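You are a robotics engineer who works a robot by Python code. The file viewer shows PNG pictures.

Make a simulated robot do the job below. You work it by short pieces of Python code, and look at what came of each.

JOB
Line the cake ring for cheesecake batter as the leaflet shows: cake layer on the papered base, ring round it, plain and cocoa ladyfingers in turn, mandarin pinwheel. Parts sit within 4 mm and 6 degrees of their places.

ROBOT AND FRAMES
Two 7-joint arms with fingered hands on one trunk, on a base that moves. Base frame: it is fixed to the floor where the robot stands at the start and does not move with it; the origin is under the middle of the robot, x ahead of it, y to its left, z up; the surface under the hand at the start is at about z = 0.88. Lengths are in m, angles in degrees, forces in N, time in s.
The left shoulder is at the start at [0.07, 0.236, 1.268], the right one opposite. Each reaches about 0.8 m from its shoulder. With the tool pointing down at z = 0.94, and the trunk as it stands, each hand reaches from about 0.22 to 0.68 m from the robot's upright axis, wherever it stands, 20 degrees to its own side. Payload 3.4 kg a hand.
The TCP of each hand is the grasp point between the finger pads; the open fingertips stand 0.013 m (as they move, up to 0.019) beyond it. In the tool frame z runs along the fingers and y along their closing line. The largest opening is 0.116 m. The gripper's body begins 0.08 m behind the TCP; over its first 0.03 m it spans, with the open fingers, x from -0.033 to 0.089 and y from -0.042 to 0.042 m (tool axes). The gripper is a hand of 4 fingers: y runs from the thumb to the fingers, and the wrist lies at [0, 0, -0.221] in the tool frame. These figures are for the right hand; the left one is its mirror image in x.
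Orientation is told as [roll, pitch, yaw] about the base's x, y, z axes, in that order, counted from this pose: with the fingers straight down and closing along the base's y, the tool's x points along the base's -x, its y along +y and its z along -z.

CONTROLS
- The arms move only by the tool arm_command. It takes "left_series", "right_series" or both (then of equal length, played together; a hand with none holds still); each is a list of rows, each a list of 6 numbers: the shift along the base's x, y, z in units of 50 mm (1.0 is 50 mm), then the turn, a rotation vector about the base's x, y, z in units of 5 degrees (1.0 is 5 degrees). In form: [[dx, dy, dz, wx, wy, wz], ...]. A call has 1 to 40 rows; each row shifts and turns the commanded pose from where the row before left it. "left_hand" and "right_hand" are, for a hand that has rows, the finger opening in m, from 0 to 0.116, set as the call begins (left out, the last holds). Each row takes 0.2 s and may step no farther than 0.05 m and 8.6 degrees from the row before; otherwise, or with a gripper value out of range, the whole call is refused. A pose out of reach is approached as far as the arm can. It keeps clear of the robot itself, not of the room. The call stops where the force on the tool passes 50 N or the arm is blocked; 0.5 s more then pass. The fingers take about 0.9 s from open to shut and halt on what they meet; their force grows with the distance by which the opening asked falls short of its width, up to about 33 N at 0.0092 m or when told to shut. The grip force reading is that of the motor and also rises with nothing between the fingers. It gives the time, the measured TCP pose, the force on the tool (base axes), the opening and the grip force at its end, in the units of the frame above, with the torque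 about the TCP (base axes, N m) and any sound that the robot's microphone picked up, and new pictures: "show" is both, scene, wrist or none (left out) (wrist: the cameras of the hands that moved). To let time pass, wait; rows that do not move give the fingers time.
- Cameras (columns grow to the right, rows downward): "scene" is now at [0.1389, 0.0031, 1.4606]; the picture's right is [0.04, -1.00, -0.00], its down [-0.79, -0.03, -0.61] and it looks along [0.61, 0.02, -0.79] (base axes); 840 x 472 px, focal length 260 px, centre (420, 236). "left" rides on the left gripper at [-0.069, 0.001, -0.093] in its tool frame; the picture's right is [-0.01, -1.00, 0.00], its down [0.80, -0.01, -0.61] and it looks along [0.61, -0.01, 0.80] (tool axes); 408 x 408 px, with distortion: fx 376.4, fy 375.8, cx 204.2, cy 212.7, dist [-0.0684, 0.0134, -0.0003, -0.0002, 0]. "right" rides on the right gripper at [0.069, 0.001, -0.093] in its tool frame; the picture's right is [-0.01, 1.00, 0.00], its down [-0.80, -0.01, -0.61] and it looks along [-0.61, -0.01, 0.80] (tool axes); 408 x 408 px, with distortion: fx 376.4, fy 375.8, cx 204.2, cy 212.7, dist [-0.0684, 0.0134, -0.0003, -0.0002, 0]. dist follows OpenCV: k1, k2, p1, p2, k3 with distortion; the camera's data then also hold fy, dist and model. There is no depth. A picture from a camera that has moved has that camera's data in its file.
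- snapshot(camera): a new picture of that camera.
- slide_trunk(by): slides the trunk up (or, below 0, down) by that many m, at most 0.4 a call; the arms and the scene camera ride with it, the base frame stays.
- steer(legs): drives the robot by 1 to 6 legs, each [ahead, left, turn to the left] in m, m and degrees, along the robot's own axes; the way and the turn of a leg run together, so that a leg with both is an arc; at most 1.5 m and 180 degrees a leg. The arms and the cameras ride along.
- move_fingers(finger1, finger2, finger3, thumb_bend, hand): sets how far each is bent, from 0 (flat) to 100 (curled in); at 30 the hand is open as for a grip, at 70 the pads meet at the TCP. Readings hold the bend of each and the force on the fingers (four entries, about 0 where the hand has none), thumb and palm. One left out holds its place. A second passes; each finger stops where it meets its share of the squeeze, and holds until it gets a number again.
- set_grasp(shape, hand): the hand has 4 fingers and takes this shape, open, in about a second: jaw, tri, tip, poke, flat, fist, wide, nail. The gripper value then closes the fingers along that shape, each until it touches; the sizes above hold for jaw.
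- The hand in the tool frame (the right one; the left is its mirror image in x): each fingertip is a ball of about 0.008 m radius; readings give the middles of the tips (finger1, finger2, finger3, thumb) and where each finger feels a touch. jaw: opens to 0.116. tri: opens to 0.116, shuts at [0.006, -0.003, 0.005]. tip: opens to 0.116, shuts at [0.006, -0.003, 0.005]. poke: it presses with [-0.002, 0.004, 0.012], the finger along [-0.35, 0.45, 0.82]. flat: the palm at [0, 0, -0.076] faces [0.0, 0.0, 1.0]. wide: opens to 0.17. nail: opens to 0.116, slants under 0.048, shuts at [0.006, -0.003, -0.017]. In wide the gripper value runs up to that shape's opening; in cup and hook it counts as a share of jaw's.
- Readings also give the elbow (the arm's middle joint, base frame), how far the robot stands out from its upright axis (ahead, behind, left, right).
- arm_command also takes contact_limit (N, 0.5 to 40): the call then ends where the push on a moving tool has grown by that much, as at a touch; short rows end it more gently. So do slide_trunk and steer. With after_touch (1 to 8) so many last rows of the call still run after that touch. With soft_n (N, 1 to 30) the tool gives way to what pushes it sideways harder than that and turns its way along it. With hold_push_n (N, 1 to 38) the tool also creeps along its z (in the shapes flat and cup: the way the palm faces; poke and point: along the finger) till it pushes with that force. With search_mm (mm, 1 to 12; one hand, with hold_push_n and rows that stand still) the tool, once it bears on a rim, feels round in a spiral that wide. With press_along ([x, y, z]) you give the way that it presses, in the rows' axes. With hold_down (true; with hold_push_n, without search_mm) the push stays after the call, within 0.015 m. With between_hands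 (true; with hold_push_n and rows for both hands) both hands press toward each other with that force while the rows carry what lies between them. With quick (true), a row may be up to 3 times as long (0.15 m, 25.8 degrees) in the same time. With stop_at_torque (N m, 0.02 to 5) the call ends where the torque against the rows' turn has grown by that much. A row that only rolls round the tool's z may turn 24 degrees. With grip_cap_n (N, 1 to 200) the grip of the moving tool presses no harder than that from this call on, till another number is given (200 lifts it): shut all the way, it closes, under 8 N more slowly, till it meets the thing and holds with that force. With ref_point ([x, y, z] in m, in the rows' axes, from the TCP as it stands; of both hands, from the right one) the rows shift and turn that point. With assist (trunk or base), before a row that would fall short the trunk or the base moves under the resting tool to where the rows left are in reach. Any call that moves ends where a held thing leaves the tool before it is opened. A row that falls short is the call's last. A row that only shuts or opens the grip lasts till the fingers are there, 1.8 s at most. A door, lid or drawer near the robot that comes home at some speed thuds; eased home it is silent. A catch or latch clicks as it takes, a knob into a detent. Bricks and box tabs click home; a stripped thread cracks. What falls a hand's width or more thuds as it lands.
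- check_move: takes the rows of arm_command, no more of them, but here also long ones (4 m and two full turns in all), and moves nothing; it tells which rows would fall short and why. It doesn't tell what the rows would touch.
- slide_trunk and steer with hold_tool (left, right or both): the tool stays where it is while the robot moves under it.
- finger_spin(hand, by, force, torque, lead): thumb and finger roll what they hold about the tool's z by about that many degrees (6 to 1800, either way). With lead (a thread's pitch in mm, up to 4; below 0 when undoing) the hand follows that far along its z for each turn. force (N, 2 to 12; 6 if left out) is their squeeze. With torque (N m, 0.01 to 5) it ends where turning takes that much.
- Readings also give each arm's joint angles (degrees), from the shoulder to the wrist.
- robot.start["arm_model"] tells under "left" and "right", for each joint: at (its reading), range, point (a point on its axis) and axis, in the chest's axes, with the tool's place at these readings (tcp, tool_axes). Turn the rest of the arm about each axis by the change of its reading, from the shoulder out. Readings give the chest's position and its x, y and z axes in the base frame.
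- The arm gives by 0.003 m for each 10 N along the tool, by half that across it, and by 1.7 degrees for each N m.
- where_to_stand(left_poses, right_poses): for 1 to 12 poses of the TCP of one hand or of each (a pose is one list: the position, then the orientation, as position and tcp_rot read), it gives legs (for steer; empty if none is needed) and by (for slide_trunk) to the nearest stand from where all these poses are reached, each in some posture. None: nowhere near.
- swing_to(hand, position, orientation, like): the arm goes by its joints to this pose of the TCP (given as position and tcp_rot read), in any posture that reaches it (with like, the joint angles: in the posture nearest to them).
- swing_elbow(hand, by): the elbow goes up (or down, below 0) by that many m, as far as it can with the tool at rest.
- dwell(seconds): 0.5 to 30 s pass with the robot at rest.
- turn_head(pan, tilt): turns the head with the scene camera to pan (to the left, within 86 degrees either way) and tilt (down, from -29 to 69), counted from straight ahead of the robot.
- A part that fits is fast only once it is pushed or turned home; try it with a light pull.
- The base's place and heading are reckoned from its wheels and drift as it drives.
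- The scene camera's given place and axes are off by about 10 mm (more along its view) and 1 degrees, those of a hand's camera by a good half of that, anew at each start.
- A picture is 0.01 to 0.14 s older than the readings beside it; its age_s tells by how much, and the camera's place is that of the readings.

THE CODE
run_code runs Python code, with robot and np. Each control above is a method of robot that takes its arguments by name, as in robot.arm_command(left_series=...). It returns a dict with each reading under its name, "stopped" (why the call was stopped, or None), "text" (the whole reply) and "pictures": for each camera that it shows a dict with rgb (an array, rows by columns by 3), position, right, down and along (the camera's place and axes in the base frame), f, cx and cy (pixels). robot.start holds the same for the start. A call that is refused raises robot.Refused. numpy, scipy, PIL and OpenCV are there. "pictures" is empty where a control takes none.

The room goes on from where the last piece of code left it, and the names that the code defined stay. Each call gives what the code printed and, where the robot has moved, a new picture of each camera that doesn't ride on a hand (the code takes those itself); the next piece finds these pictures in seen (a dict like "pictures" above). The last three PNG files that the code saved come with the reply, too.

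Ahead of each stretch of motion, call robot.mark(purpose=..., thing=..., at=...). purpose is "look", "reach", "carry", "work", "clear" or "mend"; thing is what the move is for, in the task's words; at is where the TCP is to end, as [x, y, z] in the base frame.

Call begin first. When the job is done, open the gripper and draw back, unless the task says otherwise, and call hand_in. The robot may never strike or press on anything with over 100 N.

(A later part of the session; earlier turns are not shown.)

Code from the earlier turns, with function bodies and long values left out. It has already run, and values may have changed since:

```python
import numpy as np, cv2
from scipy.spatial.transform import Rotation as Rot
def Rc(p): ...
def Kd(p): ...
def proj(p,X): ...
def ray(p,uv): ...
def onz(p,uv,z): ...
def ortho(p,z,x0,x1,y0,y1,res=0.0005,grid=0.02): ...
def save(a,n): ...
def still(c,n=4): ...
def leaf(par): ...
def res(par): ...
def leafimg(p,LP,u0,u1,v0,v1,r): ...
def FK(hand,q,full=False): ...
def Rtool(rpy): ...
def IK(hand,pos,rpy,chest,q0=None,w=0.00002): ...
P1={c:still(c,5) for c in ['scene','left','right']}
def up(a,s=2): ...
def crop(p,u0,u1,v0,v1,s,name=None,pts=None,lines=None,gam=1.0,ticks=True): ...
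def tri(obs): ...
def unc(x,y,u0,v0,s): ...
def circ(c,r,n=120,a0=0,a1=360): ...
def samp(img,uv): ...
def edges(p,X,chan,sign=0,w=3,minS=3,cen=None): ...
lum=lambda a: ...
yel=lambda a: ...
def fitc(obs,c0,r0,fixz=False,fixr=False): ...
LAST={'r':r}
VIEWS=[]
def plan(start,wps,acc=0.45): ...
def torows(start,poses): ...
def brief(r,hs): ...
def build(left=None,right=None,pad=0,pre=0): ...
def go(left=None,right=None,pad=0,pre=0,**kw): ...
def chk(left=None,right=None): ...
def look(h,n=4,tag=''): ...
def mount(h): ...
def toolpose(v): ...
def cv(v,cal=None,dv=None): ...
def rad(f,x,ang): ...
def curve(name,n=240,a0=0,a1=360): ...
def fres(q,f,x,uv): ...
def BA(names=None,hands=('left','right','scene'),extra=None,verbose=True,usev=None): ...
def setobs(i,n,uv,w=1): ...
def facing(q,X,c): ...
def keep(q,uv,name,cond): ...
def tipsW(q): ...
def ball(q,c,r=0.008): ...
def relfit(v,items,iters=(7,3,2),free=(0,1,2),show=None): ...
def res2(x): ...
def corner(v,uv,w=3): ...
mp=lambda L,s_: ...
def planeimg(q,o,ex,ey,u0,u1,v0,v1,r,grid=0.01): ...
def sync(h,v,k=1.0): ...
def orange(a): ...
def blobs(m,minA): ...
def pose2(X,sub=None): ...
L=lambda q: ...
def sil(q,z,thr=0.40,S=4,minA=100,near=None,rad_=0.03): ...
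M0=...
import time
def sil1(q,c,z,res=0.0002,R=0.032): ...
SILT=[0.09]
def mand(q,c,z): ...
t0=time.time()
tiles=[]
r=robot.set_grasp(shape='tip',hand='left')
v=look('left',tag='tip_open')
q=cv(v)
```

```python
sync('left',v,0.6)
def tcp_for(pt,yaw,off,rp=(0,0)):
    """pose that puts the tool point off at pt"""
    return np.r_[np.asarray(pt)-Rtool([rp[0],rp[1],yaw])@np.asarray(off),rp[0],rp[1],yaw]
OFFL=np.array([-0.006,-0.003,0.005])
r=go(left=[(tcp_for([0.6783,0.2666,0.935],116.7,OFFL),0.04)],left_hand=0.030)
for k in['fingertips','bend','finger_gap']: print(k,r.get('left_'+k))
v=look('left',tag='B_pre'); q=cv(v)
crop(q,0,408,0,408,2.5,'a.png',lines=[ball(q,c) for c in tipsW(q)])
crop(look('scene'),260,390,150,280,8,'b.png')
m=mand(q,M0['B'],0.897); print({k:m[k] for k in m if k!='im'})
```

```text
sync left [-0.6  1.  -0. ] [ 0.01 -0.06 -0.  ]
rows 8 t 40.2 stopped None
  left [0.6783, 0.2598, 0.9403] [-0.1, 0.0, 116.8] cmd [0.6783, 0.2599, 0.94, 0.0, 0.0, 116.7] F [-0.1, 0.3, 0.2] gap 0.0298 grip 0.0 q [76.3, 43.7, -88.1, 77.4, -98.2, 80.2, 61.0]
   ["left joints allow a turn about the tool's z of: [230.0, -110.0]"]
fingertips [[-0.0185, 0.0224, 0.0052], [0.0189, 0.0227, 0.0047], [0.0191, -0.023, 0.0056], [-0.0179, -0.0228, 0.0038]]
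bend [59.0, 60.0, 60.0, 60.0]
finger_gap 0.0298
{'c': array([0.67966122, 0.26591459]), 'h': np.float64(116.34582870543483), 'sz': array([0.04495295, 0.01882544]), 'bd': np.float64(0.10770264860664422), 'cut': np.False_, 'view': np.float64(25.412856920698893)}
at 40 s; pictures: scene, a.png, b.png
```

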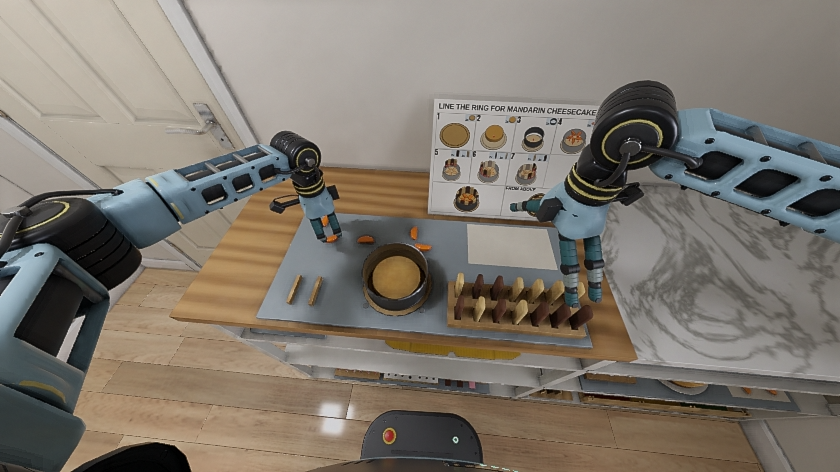

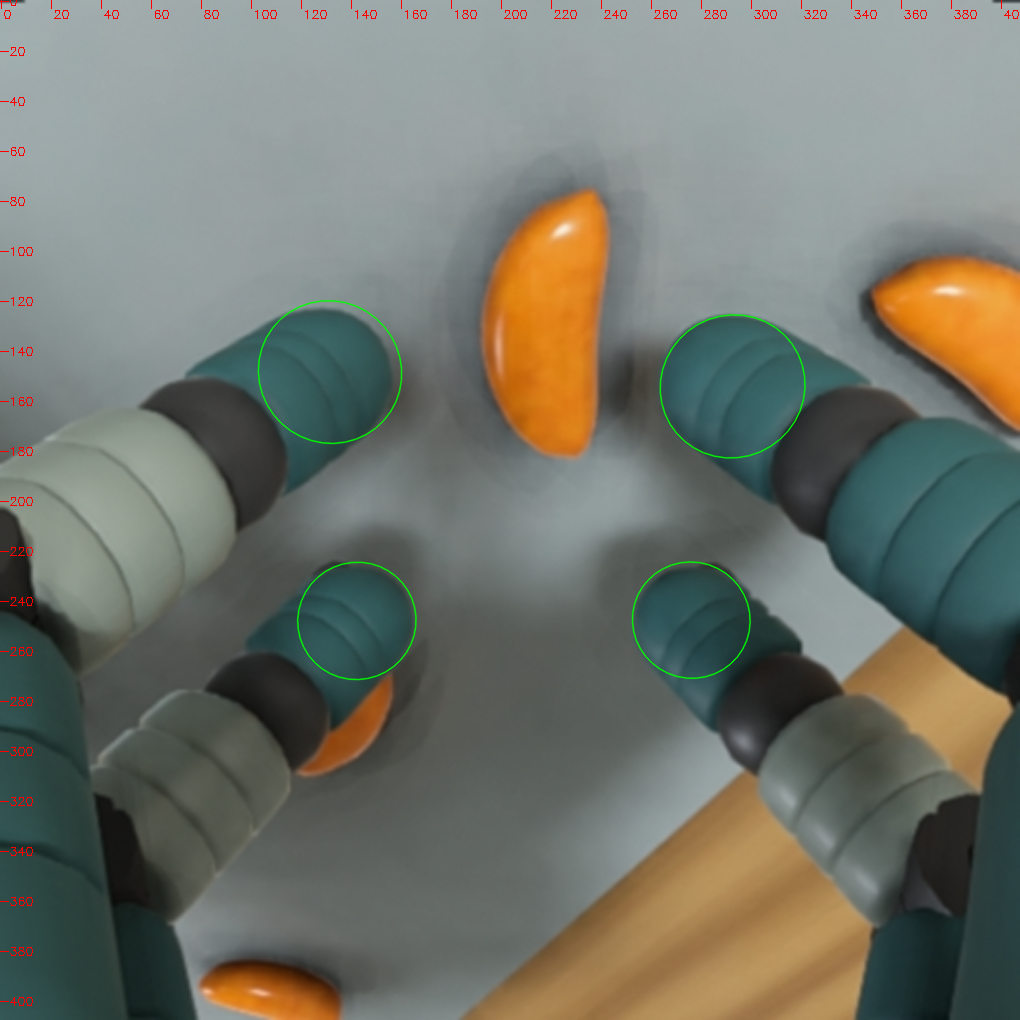

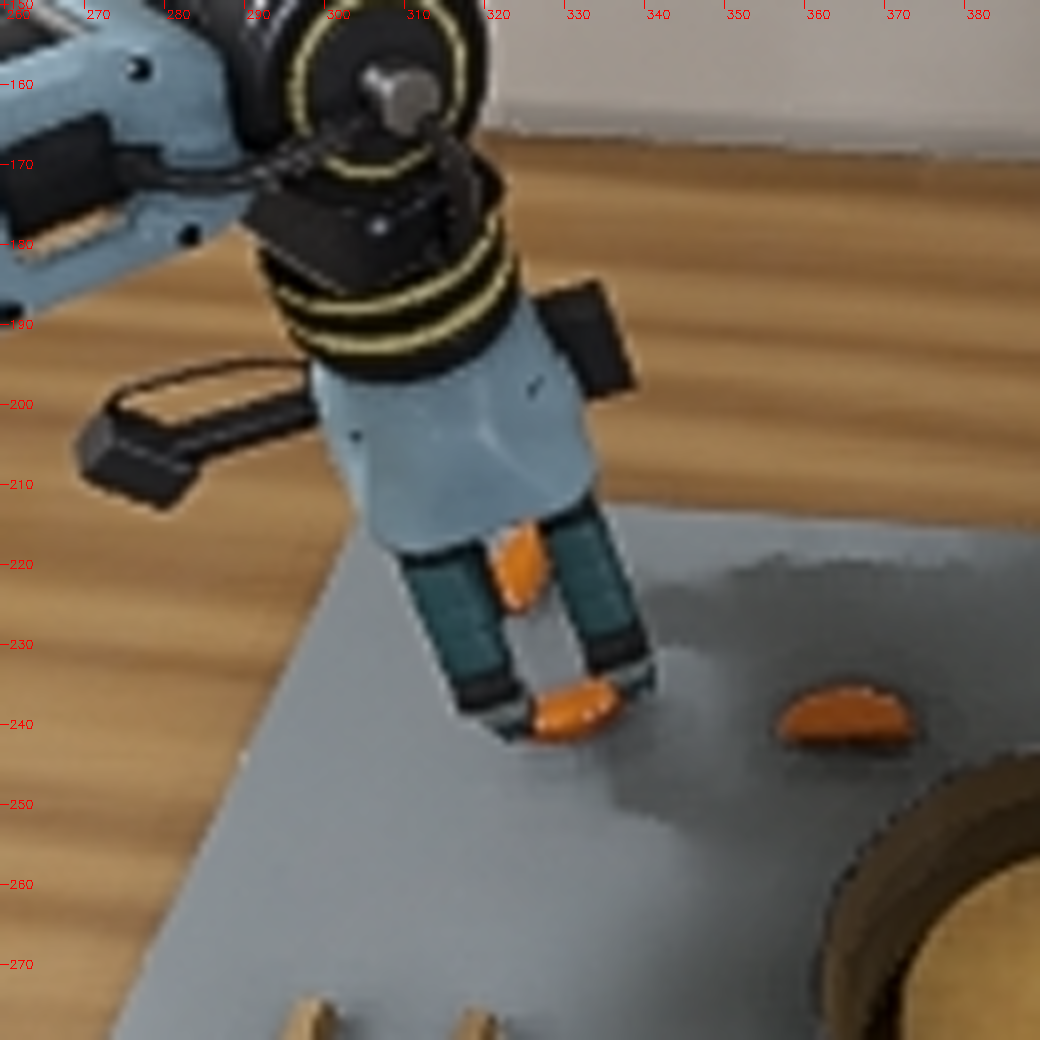

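```python
def fing(h,**kw):
    r=robot.move_fingers(hand=h,**kw); LAST['r']=r
    print('t',r['time_s'],r['stopped'],'pos',r[h+'_position'],'F',r[h+'_force'],'bend',r[h+'_bend'],'ff',r[h+'_finger forces'],'gap',r[h+'_finger_gap'],'grip',r[h+'_grasp_force'],'\n   tips',r[h+'_fingertips'],'touch',r.get(h+'_touch')); return r
r=fing('left',finger1=60,thumb_bend=60,finger2=0,finger3=0)
print(r['left_shape'])
v=look('left',tag='B_pre2'); q=cv(v)
crop(q,0,408,0,408,2.5,'a.png',lines=[ball(q,c) for c in tipsW(q)])
crop(look('scene'),260,390,150,280,8,'b.png')
for n in 'AB':
    m=mand(q,M0[n],0.897); print({k:m[k] for k in m if k!='im'})
```

```text
t 41.6 None pos [0.6785, 0.2596, 0.9406] F [0.0, 0.0, -0.4] bend [60.0, 45.0, 45.0, 60.0] ff [0.0, 0.1, 0.0, 0.1, 0.0, 0.1] gap 0.0302 grip 0.0 
   tips [[-0.0184, 0.0215, 0.0055], [0.0189, 0.043, 0.0062], [0.0191, -0.0428, 0.0059], [-0.0179, -0.0228, 0.0038]] touch None
fingers
Traceback (most recent call last):
  File "code38", line 11, in <module>
    m=mand(q,M0[n],0.897); print({k:m[k] for k in m if k!='im'})
                                                  ^
TypeError: 'NoneType' object is not iterable
at 42 s; pictures: scene, a.png, b.png
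```

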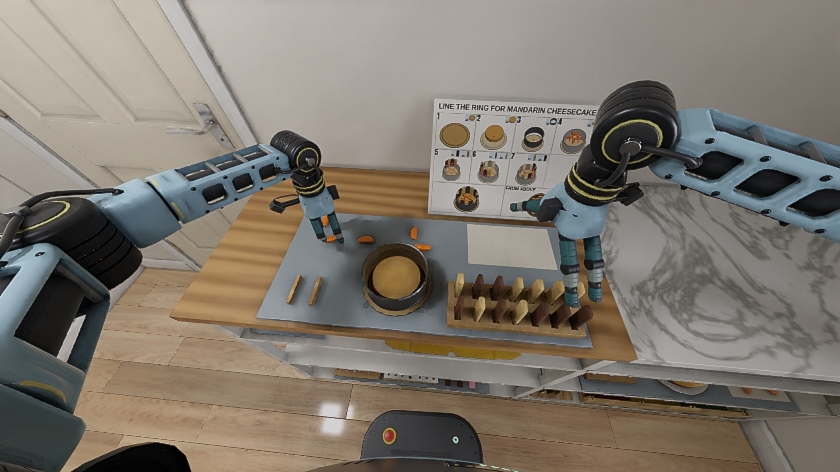

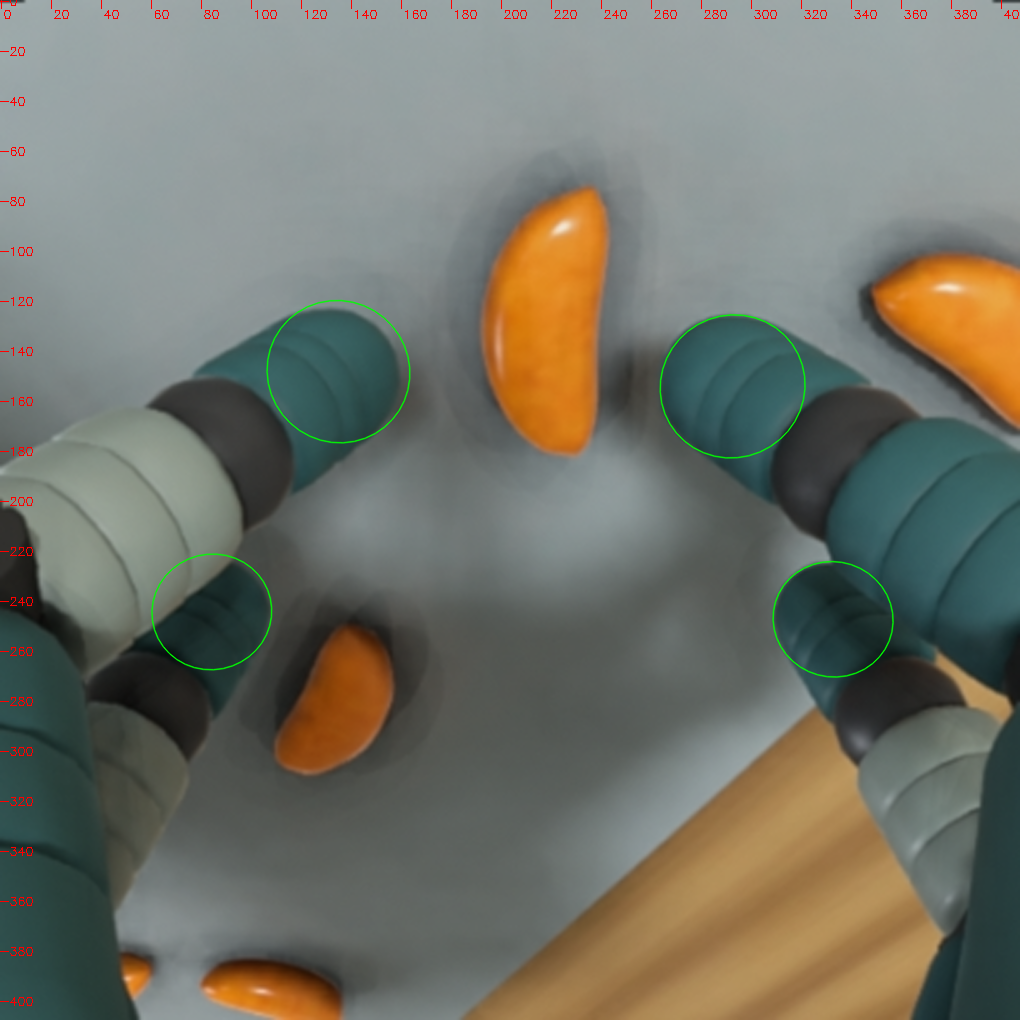

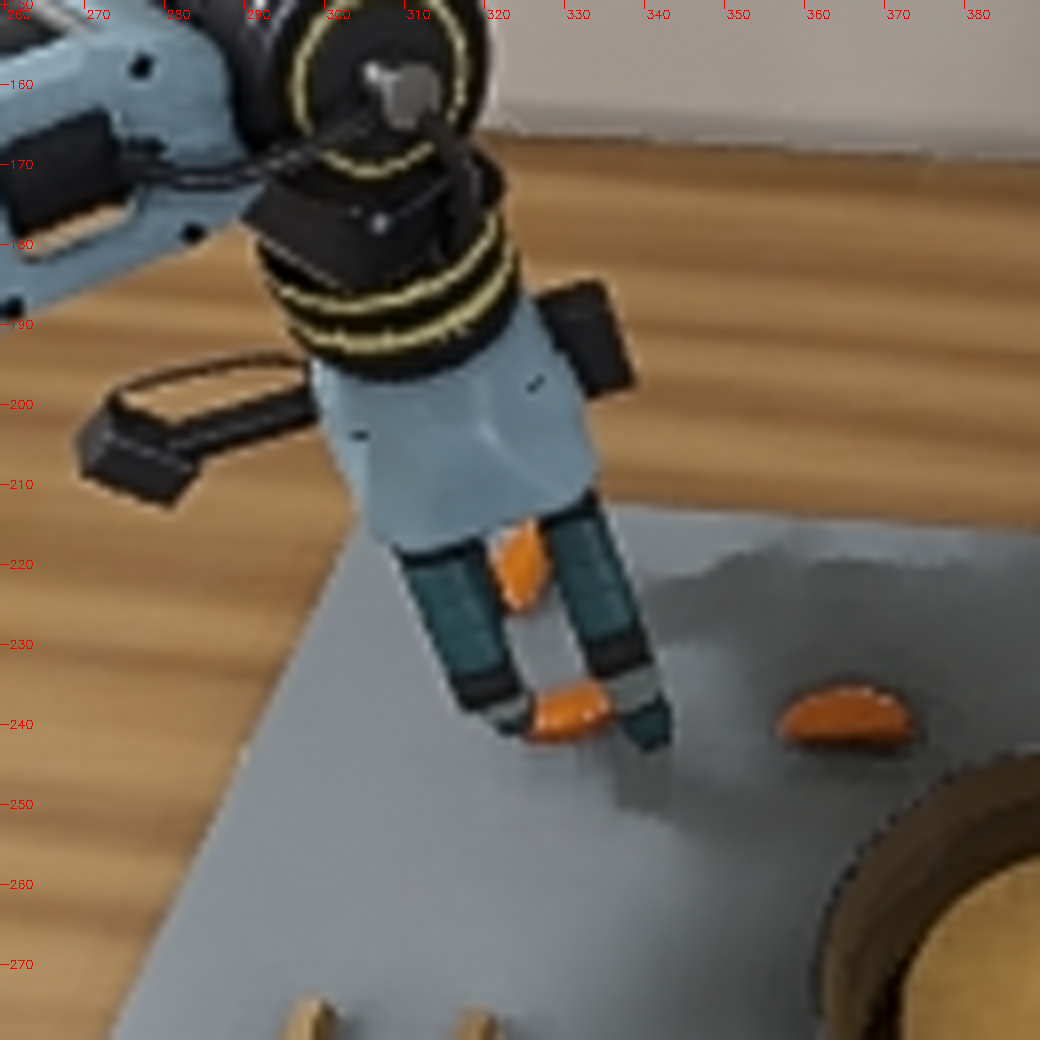

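```python
print(LAST['r']['text'])
r=robot.dwell(seconds=0.5); LAST['r']=r
print([r['left_'+k] for k in['bend','fingertips','finger forces']])
m=mand(q,M0['B'],0.897); print({k:m[k] for k in m if k!='im'})
```

```text
time_s: 41.6
left_position: [0.6785, 0.2596, 0.9406]
left_tcp_rot: [0.0, 0.0, 116.7]
left_force: [0.0, 0.0, -0.4]
left_mean force: [0.22, 0.02, 0.14]
left_ft_torque: [0.03, -0.01, 0.01]
left_finger_gap: 0.0302
left_grasp_force: 0.0
left_shape: fingers
left_bend: [60.0, 45.0, 45.0, 60.0]
left_finger forces: [0.0, 0.1, 0.0, 0.1, 0.0, 0.1]
left_fingertips: [[-0.0184, 0.0215, 0.0055], [0.0189, 0.043, 0.0062], [0.0191, -0.0428, 0.0059], [-0.0179, -0.0228, 0.0038]]
left_joint angles: [76.3, 43.6, -88.1, 77.2, -98.2, 80.3, 60.9]
left_elbow: [0.4134, 0.4063, 1.219]
right_position: [0.5318, -0.1919, 1.0886]
right_tcp_rot: [0.2, -0.3, 105.0]
right_force: [0.1, 1.0, 1.0]
right_mean force: [-0.23, 0.1, -0.26]
right_ft_torque: [-0.02, -0.01, 0.01]
right_finger_gap: 0.17
right_grasp_force: 0.1
right_shape: wide
right_bend: [0.0, 0.0, 0.0, 0.0]
right_finger forces: [0.0, 0.0, 0.0, 0.0, 0.0, 0.0]
right_fingertips: [[0.0199, 0.0936, -0.0142], [-0.0193, 0.0947, -0.0136], [-0.0193, -0.0942, -0.0129], [0.0183, -0.0944, -0.014]]
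right_joint angles: [93.0, 57.2, -85.1, 121.2, -84.6, 95.3, 49.3]
right_elbow: [0.3748, -0.45, 1.2802]
trunk travel left (down, up): [-0.775, 0.165]
robot x, y, heading: [0.1322, 0.0011, 0.0]
stands out: [0.62, 0.263, 0.469, 0.514]
chest position: [0.1338, 0.0005, 1.2675]
chest axes: [[1.0, -0.001, -0.0029], [0.001, 1.0, 0.0], [0.0029, 0.0, 1.0]]
head pan, tilt: [2.2, 52.2]
[[60.0, 40.0, 40.0, 60.0], [[-0.0184, 0.0215, 0.0055], [0.0193, 0.0512, 0.005], [0.0188, -0.0528, 0.0048], [-0.0179, -0.0228, 0.0038]], [0.1, 0.0, 0.0, 0.0, 0.0, 0.0]]
{'c': array([0.67885333, 0.26559255]), 'h': np.float64(116.28518319331124), 'sz': array([0.04487749, 0.01879516]), 'bd': np.float64(0.10748252081870298), 'cut': np.False_, 'view': np.float64(25.1793432030751)}
at 42 s; pictures: scene
```

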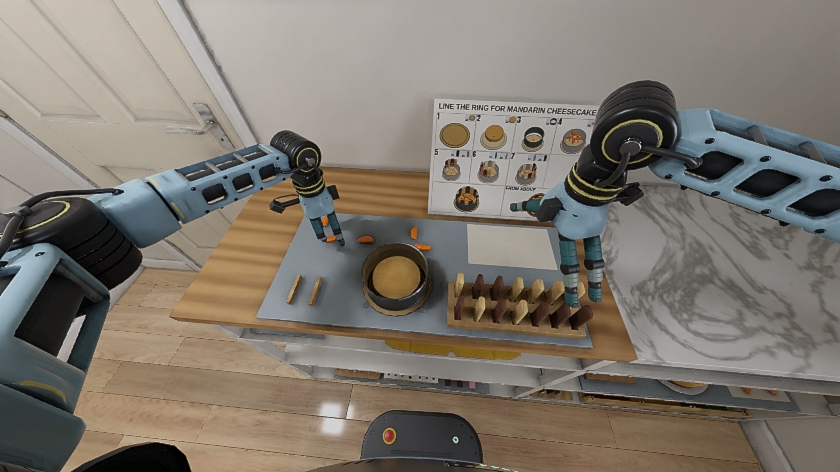

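```python
OFFL=np.array([-0.0188,0.0,0.005])
r=go(left=[(tcp_for([0.679,0.266,0.918],116.4,OFFL),0.003)])
print([r['left_'+k] for k in['bend','fingertips','finger forces']])
v=look('left',tag='B_pre3'); q=cv(v)
crop(q,0,408,0,408,2.5,'a.png',lines=[ball(q,c) for c in tipsW(q)])
crop(look('scene'),260,390,150,280,8,'b.png')
m=mand(q,M0['B'],0.897); print({k:m[k] for k in m if k!='im'})
```

```text
rows 8 t 44.4 stopped None
  left [0.6883, 0.2487, 0.9239] [0.1, -0.1, 116.2] cmd [0.6874, 0.2492, 0.923, 0.0, 0.0, 116.4] F [-0.2, -0.1, -0.8] gap 0.0302 grip 0.0 q [75.0, 39.8, -88.5, 72.3, -98.7, 78.8, 59.6]
   ["left joints allow a turn about the tool's z of: [230.0, -110.0]"]
[[60.0, 18.0, 14.0, 60.0], [[-0.0184, 0.0215, 0.0055], [0.019, 0.0771, -0.0022], [0.0192, -0.0812, -0.0034], [-0.0179, -0.0228, 0.0038]], [0.1, 0.0, 0.0, 0.1, 0.0, 0.0]]
{'c': array([0.67929433, 0.2653672 ]), 'h': np.float64(116.23890107058509), 'sz': array([0.04465608, 0.01872367]), 'bd': np.float64(0.10897916811194967), 'cut': np.False_, 'view': np.float64(22.955811990726584)}
at 44 s; pictures: scene, a.png, b.png
```

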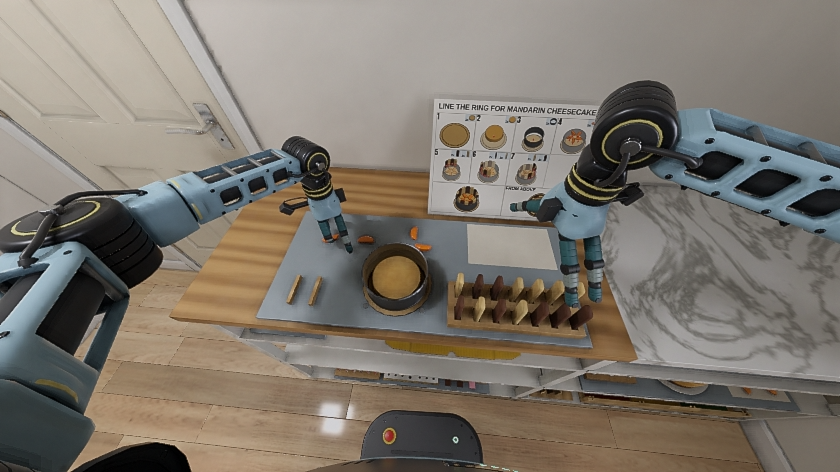

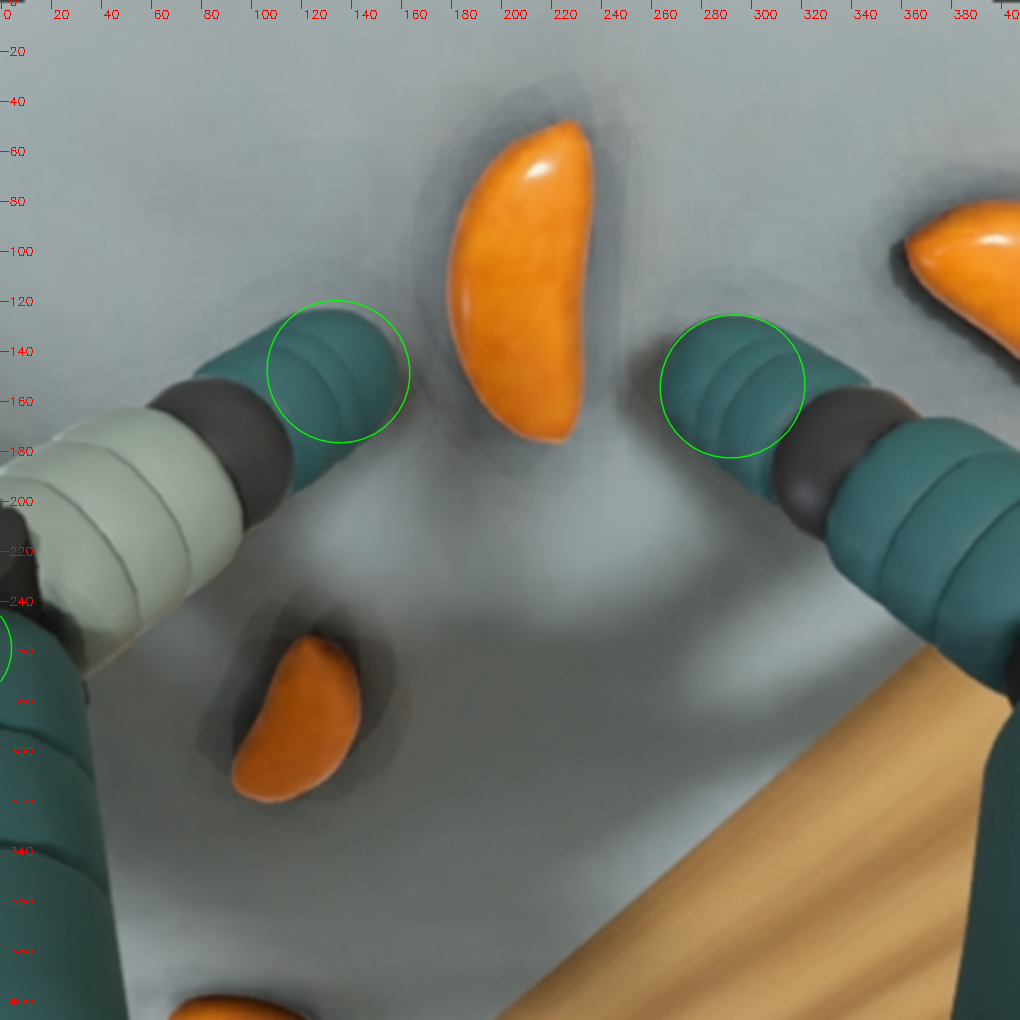

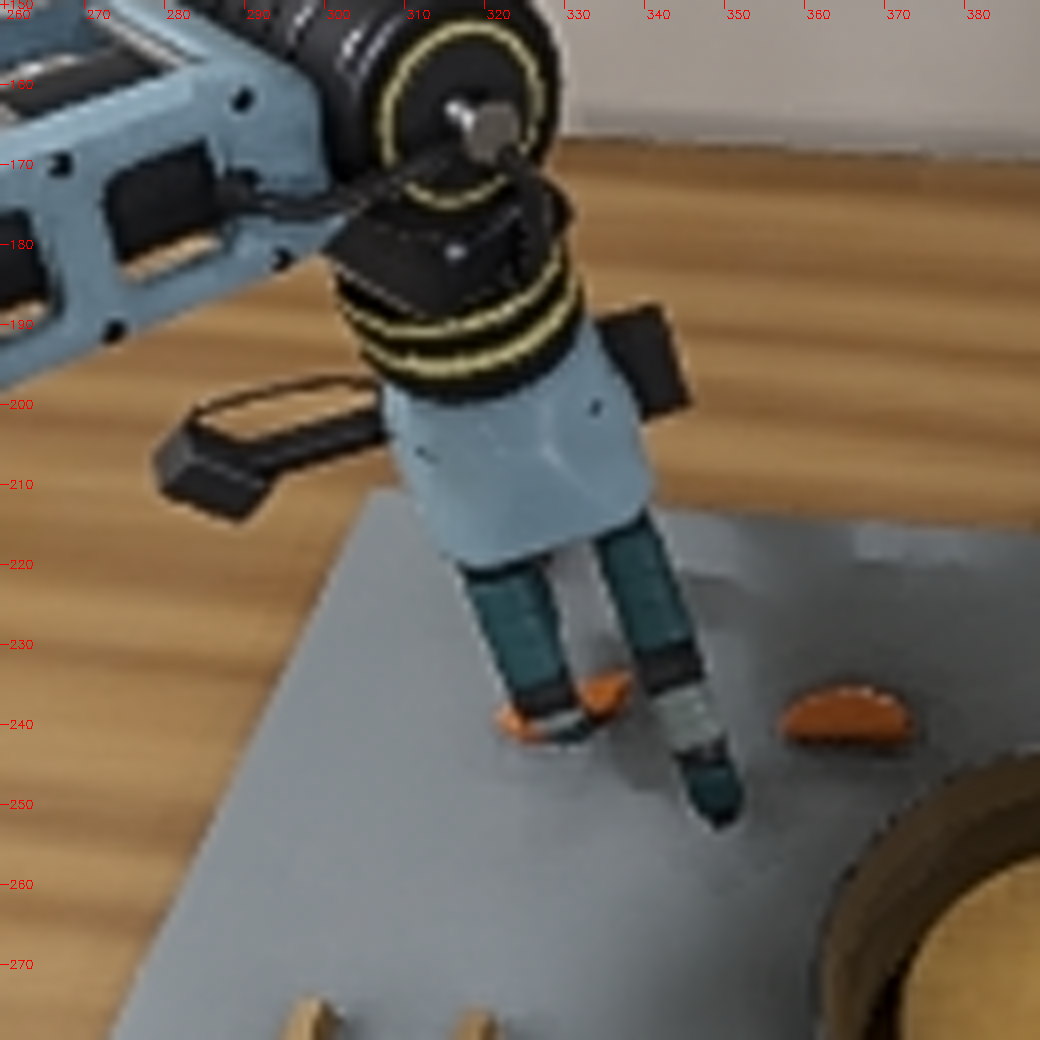

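```python
vb=[w for w in VIEWS if w['tag']=='B_pre'][0]; q=cv(vb)
a=planeimg(q,q['T']+q['RT']@[0.019,0,0],-q['RT'][:,1],q['RT'][:,2],-0.08,0.08,-0.09,0.02,0.00015); save(a,'a.png')
vb=[w for w in VIEWS if w['tag']=='B_pre2'][0]; q=cv(vb)
a=planeimg(q,q['T']+q['RT']@[0.019,0,0],-q['RT'][:,1],q['RT'][:,2],-0.08,0.08,-0.09,0.02,0.00015); save(a,'b.png')
q=cv(VIEWS[2]); qs=dict(P1['scene'])
save(planeimg(qs,q['T']+q['RT']@[0.019,0,0],-q['RT'][:,1],q['RT'][:,2],-0.11,0.11,-0.15,0.04,0.0002),'c.png')
```

```text
at 44 s; pictures: a.png, b.png, c.png
```

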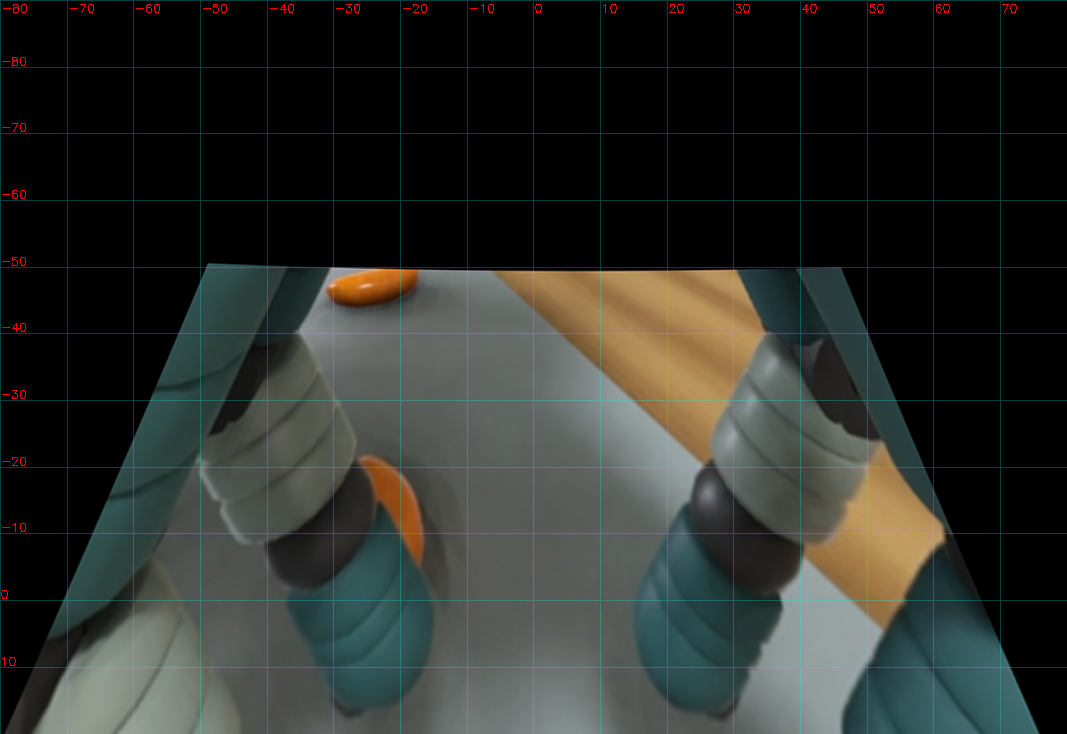

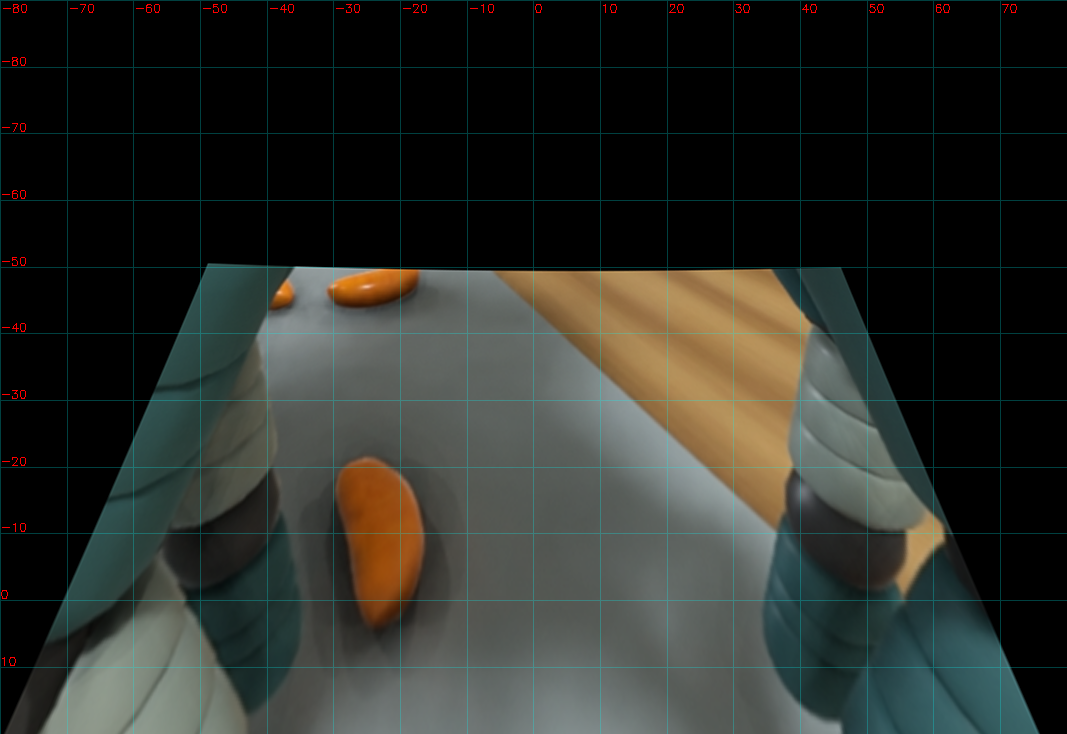

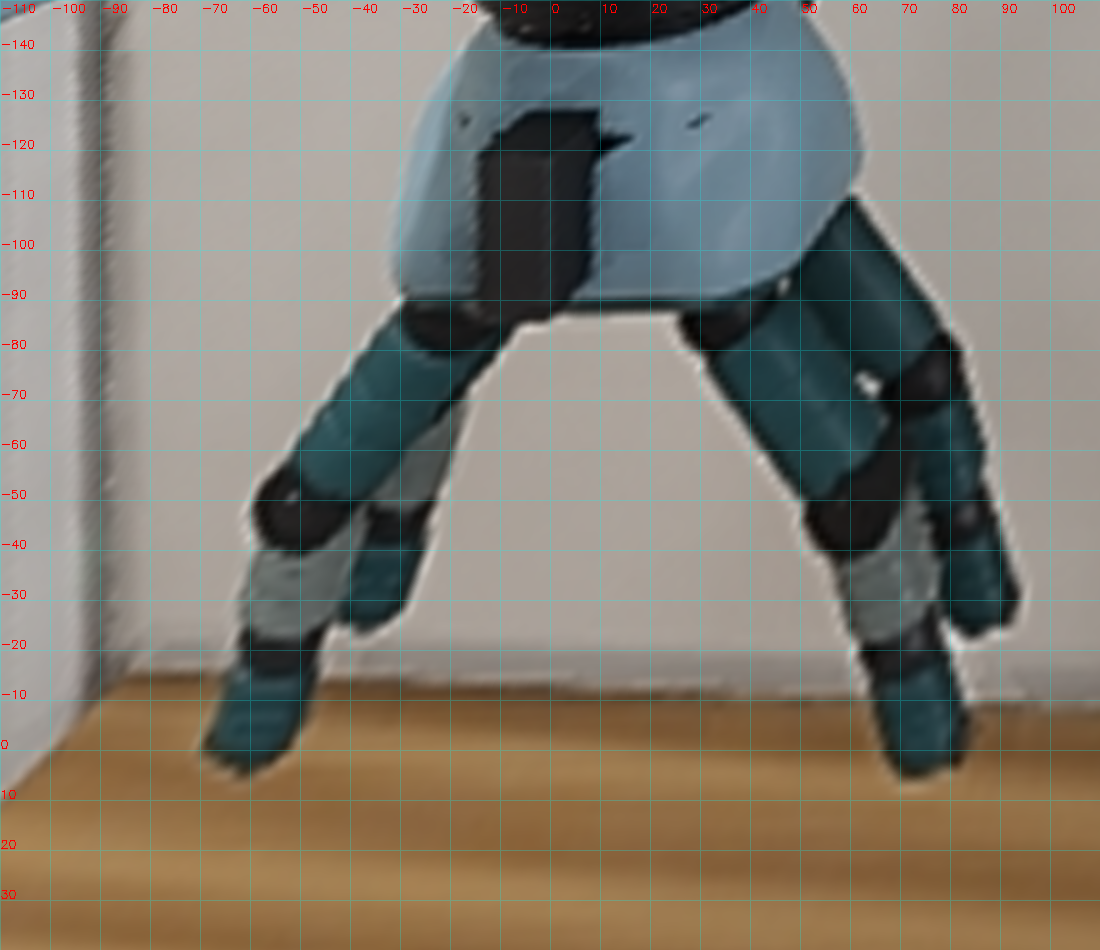

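```python
JB={0:[(25,-78),(64,-52),(83,-27),(94,-14)],30:[(25,-78),(57,-44),(63,-14),(66,5)],45:[(25,-78),(52,-42),(47,-14),(43.5,5)],60:[(25,-78),(45,-38),(32.5,-12.5),(22.5,5)],70:[(25,-78),(39,-35),(22,-10),(8,5)]}
JR=[12,11.5,9,8.2]
def finger_sph(b,x,sg):
    ks=sorted(JB); J=np.array([[np.interp(b,ks,[JB[k][j][a] for k in ks]) for a in(0,1)] for j in range(4)]); out=[]
    for j in range(3):
        for t in np.linspace(0,1,8): 
            p_=J[j]*(1-t)+J[j+1]*t; out.append([x,sg*p_[0],p_[1],JR[j]*(1-t)+JR[j+1]*t])
    return np.array(out)/1000
def hand_sph(h,b):
    s=1 if h=='right' else -1
    d={'f1':finger_sph(b[0],19*s,1),'f2':finger_sph(b[1],-19*s,1),'f3':finger_sph(b[2],-19*s,-1),'th':finger_sph(b[3],19*s,-1)}
    d['cam']=np.array([[s*0.074,y,-0.099,0.017] for y in(-0.008,0,0.008)])
    d['palm']=np.array([[x,y,-0.095,0.02] for x in(-0.015,0.015) for y in(-0.022,0,0.022)])
    return d
RC=np.array([0.5605,0.0776]); ZM=0.890; ZC=0.9247; ZR=0.9558
def d_ring(X):
    rr=np.linalg.norm(X[:,:2]-RC,axis=1); dr=np.maximum(np.maximum(0.0695-rr,rr-0.0735),0); return np.hypot(dr,np.maximum(X[:,2]-ZR,0))
def d_box(X,c,yaw,half):
    L=(X-c)@Rot.from_euler('z',yaw,degrees=True).as_matrix(); return np.linalg.norm(np.maximum(np.abs(L)-half,0),axis=1)
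def d_mand(X,c,h,z):
    a=np.array([np.cos(np.radians(h)),np.sin(np.radians(h)),0]); b=np.array([-a[1],a[0],0]); out=[]
    for u,w,r_ in[(0,0.8,8),(8,0.3,7.5),(-8,0.3,7.5),(14,-1.5,6),(-14,-1.5,6),(19,-3.5,3.5),(-19,-3.5,3.5)]:
        out.append(np.linalg.norm(X-(np.r_[c[:2],z]+a*u/1000+b*w/1000),axis=1)-r_/1000)
    return np.min(out,0)
def clear(h,pose,b,obst):
    R=Rtool(pose[3:]); res=[]
    for k,S in hand_sph(h,b).items():
        X=S[:,:3]@R.T+pose[:3]
        for n,f in obst.items(): res.append((round(float((f(X)-S[:,3]).min()*1000),1),k,n))
    return sorted(res)[:4]
def tilt_rpy(yaw,lean,roll=0,h='left'):
    """lean>0: the hand leans toward its camera"""
    s=1 if h=='left' else -1
    R=Rot.from_euler('z',yaw,degrees=True)*Rot.from_euler('y',s*lean,degrees=True)*Rot.from_euler('x',roll,degrees=True)
    e=R.as_euler('xyz',degrees=True); e[2]+=360*np.round((yaw-e[2])/360); return e
def pinch(pt,yaw,lean=0,roll=0,h='left',off=None):
    e=tilt_rpy(yaw,lean,roll,h); return tcp_for(pt,e[2],OFFL if off is None else off,e[:2])
uv_=lambda a:np.array([np.cos(np.radians(a)),np.sin(np.radians(a))])
MTG={k:(RC+0.0309*uv_(-93.5+72*k),-77.0+72*k) for k in range(5)}
# rack corners from the views so far
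print(tri([(cv(VIEWS[20]),unc(410,604,0,0,3)),(cv(VIEWS[9]),unc(503,907,0,0,2.5))]),onz(cv(VIEWS[9]),[unc(497,857,0,0,2.5),unc(307,888,0,0,2.5)],ZM))
ma=mand(cv(VIEWS[-3]),M0['A'],0.897); print(ma and {k:ma[k] for k in ma if k!='im'})
MP={'A':(np.array([0.738,0.300]),-3),'B':(np.array([0.679,0.266]),116.3),'C':(np.array([0.6795,0.1725]),-88.6),'D':(np.array([0.7085,0.0455]),0.4),'E':(np.array([0.6626,0.0206]),82.8)}
env={'ring':d_ring,'rack':lambda X:d_box(X,np.array([0.50,-0.185,0.90]),-2.4,np.array([0.058,0.15,0.015])),'lady':lambda X:d_box(X,np.array([0.50,-0.185,0.93]),-2.4,np.array([0.045,0.135,0.045])),
     'leaf':lambda X:d_box((X-[0.777,-0.195,0.89])@Rot.from_euler('zy',[-2.3,31],degrees=True).as_matrix(),np.array([0.005,0,0.14]),0,np.array([0.005,0.205,0.145]))}
ch=np.array([0.136,-0.0005,1.266])
for n,dy,lean in[('B',0,15),('E',0,0),('E',15,0),('E',22,0),('A',0,0),('D',0,0),('C',0,0),('C',0,15)]:
    c,h=MP[n]; P=pinch(np.r_[c,0.8995],h+dy,lean); q0=np.array([76,40,-88,75,-98,80,h-50])
    qq,e=IK('left',P[:3],P[3:],ch,q0); print(n,dy,lean,clear('left',P,[61,0,0,61],env),np.round(qq),round(e,4))
for k in range(5):
  for lean in[0,8,15]:
    c,h=MTG[k]; P=pinch(np.r_[c+0.003*uv_(h),ZC+0.0095],h,lean); ob=dict(env); ob['nb']=lambda X:d_mand(X,*MTG[(k+1)%5],ZC+0.007); ob['nb2']=lambda X:d_mand(X,*MTG[(k-1)%5],ZC+0.007)
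    qq,e=IK('left',P[:3],P[3:],ch,np.array([76,30,-94,100,-103,80,h-18])); print(k,lean,clear('left',P,[62.5,0,0,62.5],ob),np.round(qq),round(e,4))
```

```text
(array([ 0.56110436, -0.04662355,  0.91629966]), [array([-1.06, -0.57]), array([-0.92,  0.18])]) [[ 0.55923567 -0.04561959  0.89      ]
 [ 0.46058408 -0.04091133  0.89      ]]
{'c': array([0.74897458, 0.29575875]), 'h': np.float64(8.752612841087993), 'sz': array([0.03561824, 0.01651462]), 'bd': np.float64(0.045605029015312375), 'cut': np.False_, 'view': np.float64(44.954550406387874)}
B 0 15 [(46.2, 'f2', 'ring'), (108.4, 'f1', 'ring'), (116.0, 'palm', 'ring'), (155.4, 'f3', 'ring')] [ 68.  49. -84.  78. -93.  65.  53.] 0.0
E 0 0 [(-7.6, 'f1', 'ring'), (1.1, 'f2', 'ring'), (24.4, 'f2', 'rack'), (30.4, 'palm', 'ring')] [  74.    4.  -92.   58. -102.   79.   48.] 0.0
E 15 0 [(0.6, 'f1', 'ring'), (5.3, 'f2', 'rack'), (24.6, 'f2', 'lady'), (26.1, 'f2', 'ring')] [  74.    3.  -92.   56. -102.   79.   61.] 0.0
E 22 0 [(5.2, 'f1', 'ring'), (9.4, 'f2', 'rack'), (24.8, 'f2', 'lady'), (26.5, 'f3', 'leaf')] [  74.    3.  -92.   55. -102.   79.   68.] 0.0
A 0 0 [(105.9, 'f3', 'ring'), (159.3, 'palm', 'ring'), (164.9, 'th', 'ring'), (202.6, 'f2', 'ring')] [ 73.  35. -87.  54. -97.  77. -74.] 0.0
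D 0 0 [(27.4, 'f2', 'ring'), (39.9, 'palm', 'ring'), (45.5, 'f3', 'ring'), (62.9, 'f1', 'ring')] [  74.    7.  -91.   53. -101.   79.  -43.] 0.0
C 0 0 [(34.7, 'th', 'ring'), (49.0, 'cam', 'ring'), (50.9, 'f3', 'ring'), (57.9, 'palm', 'ring')] [  73.   33.  -90.   73. -101.   77. -138.] 0.0
C 0 15 [(26.5, 'th', 'ring'), (33.2, 'cam', 'ring'), (42.4, 'f3', 'ring'), (43.2, 'palm', 'ring')] [  77.   24.  -96.   68. -107.   86. -131.] 0.0
0 0 [(-1.3, 'f2', 'ring'), (3.9, 'f1', 'nb'), (5.4, 'th', 'ring'), (11.7, 'f3', 'ring')] [  77.   29.  -94.  102. -103.   82.  -92.] 0.0
0 8 [(2.1, 'f2', 'ring'), (3.1, 'th', 'ring'), (4.2, 'f1', 'nb'), (13.8, 'f1', 'ring')] [  79.   22.  -96.   97. -101.   89.  -91.] 0.0
0 15 [(0.9, 'th', 'ring'), (4.2, 'f1', 'nb'), (4.8, 'f2', 'ring'), (10.5, 'f1', 'ring')] [  80.   16.  -98.   91. -100.   95.  -91.] 0.0
1 0 [(-1.3, 'f2', 'ring'), (3.9, 'f1', 'nb'), (5.4, 'th', 'ring'), (11.7, 'f3', 'ring')] [  77.   29.  -94.   98. -102.   82.  -24.] 0.0
1 8 [(2.1, 'f2', 'ring'), (3.1, 'th', 'ring'), (4.2, 'f1', 'nb'), (13.8, 'f1', 'ring')] [ 77.  25. -92.  90. -95.  87. -30.] 0.0
1 15 [(0.9, 'th', 'ring'), (4.2, 'f1', 'nb'), (4.8, 'f2', 'ring'), (10.5, 'f1', 'ring')] [ 76.  21. -90.  81. -90.  91. -35.] 0.0
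2 0 [(-1.3, 'f2', 'ring'), (3.9, 'f1', 'nb'), (5.4, 'th', 'ring'), (11.7, 'f3', 'ring')] [  77.   32.  -94.  100. -102.   82.   46.] 0.0
2 8 [(2.1, 'f2', 'ring'), (3.1, 'th', 'ring'), (4.2, 'f1', 'nb'), (13.8, 'f1', 'ring')] [ 75.  36. -90. 100. -97.  78.  40.] 0.0
2 15 [(0.9, 'th', 'ring'), (4.2, 'f1', 'nb'), (4.8, 'f2', 'ring'), (10.5, 'f1', 'ring')] [ 73.  39. -88.  99. -92.  75.  34.] 0.0
3 0 [(-1.3, 'f2', 'ring'), (3.9, 'f1', 'nb'), (5.4, 'th', 'ring'), (11.7, 'f3', 'ring')] [  77.   35.  -94.  105. -103.   82.  121.] 0.0
3 8 [(2.1, 'f2', 'ring'), (3.1, 'th', 'ring'), (4.2, 'f1', 'nb'), (13.8, 'f1', 'ring')] [  76.   41.  -94.  113. -109.   75.  123.] 0.0
3 15 [(0.9, 'th', 'ring'), (4.2, 'f1', 'nb'), (4.8, 'f2', 'ring'), (10.5, 'f1', 'ring')] [  75.   46.  -94.  119. -116.   69.  126.] 0.0
4 0 [(-1.3, 'f2', 'ring'), (3.9, 'f1', 'nb'), (5.4, 'th', 'ring'), (11.7, 'f3', 'ring')] [  30.   16.  -43.  107. -144.  115.  172.] 0.0056
4 8 [(2.1, 'f2', 'ring'), (3.1, 'th', 'ring'), (4.2, 'f1', 'nb'), (13.8, 'f1', 'ring')] [  28.   16.  -45.  112. -154.  115.  172.] 0.0082
4 15 [(0.9, 'th', 'ring'), (4.2, 'f1', 'nb'), (4.8, 'f2', 'ring'), (10.5, 'f1', 'ring')] [  25.   15.  -48.  115. -164.  115.  172.] 0.0092
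at 44 s; pictures: none, as the robot has not moved
```

```python
v=[w for w in VIEWS if w['tag']=='B_pre3'][0]; sync('left',v,1.0)
m=mand(cv(v),M0['B'],0.897); cB,hB=m['c'],m['h']
def grip_pt(c,h,out=0.002): return c+out*uv_(h)+0.0008*uv_(h+90)
g=grip_pt(cB,hB)
ps=np.array([pinch(np.r_[g,z],hB,l) for z,l in[(0.9145,1.5),(0.9105,3.5),(0.9065,5.5),(0.9035,7),(0.901,8),(0.8995,8),(0.8983,8),(0.8971,8),(0.896,8)]])
r=go(left=ps,contact_limit=2)
print([r.get('left_'+k) for k in['bend','fingertips','finger forces','touch']])
v=look('left',tag='B_down'); q=cv(v); print(tipsW(q))
crop(q,0,408,0,408,2.5,'a.png',lines=[ball(q,c) for c in tipsW(q)])
m=mand(q,M0['B'],0.897); print({k:m[k] for k in m if k!='im'})
```

```text
sync left [ 0.4 -0.4  0.2] [ 0.16 -0.11 -0.19]
rows 9 t 46.8 stopped stopped in row 9 (left hand): the force on the tool changed by as much as was asked; the commanded pose now lies on the row's line, as far along as the tool got
  left [0.6841, 0.2503, 0.9071] [0.0, 7.9, 116.3] cmd [0.6841, 0.2503, 0.9071, 0.0, 7.9, 116.3] F [-0.2, 1.3, -0.2] gap 0.0313 grip 0.1 q [70.8, 45.2, -86.1, 76.1, -96.5, 70.4, 56.9]
   ["left joints allow a turn about the tool's z of: [220.0, -110.0]", "stopped in row 9 (left hand): the force on the tool changed by as much as was asked; the commanded pose now lies on the row's line, as far along as the tool got"]
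[[60.0, 1.0, 0.0, 60.0], [[-0.0192, 0.0227, 0.0039], [0.0195, 0.0921, -0.0106], [0.019, -0.0936, -0.0122], [-0.0179, -0.0228, 0.0038]], [0.0, 0.0, 0.1, 0.0, 0.0, 0.0], None]
[[0.65582939 0.25682526 0.89990178]
 [0.60976455 0.19346504 0.91959473]
 [0.77584578 0.27654279 0.9211486 ]
 [0.69716578 0.2758823  0.9001898 ]]
{'c': array([0.67834386, 0.26540686]), 'h': np.float64(115.87190156694204), 'sz': array([0.04525579, 0.01800059]), 'bd': np.float64(0.09265445495864219), 'cut': np.False_, 'view': np.float64(35.563232572235535)}
at 47 s; pictures: scene, a.png
```

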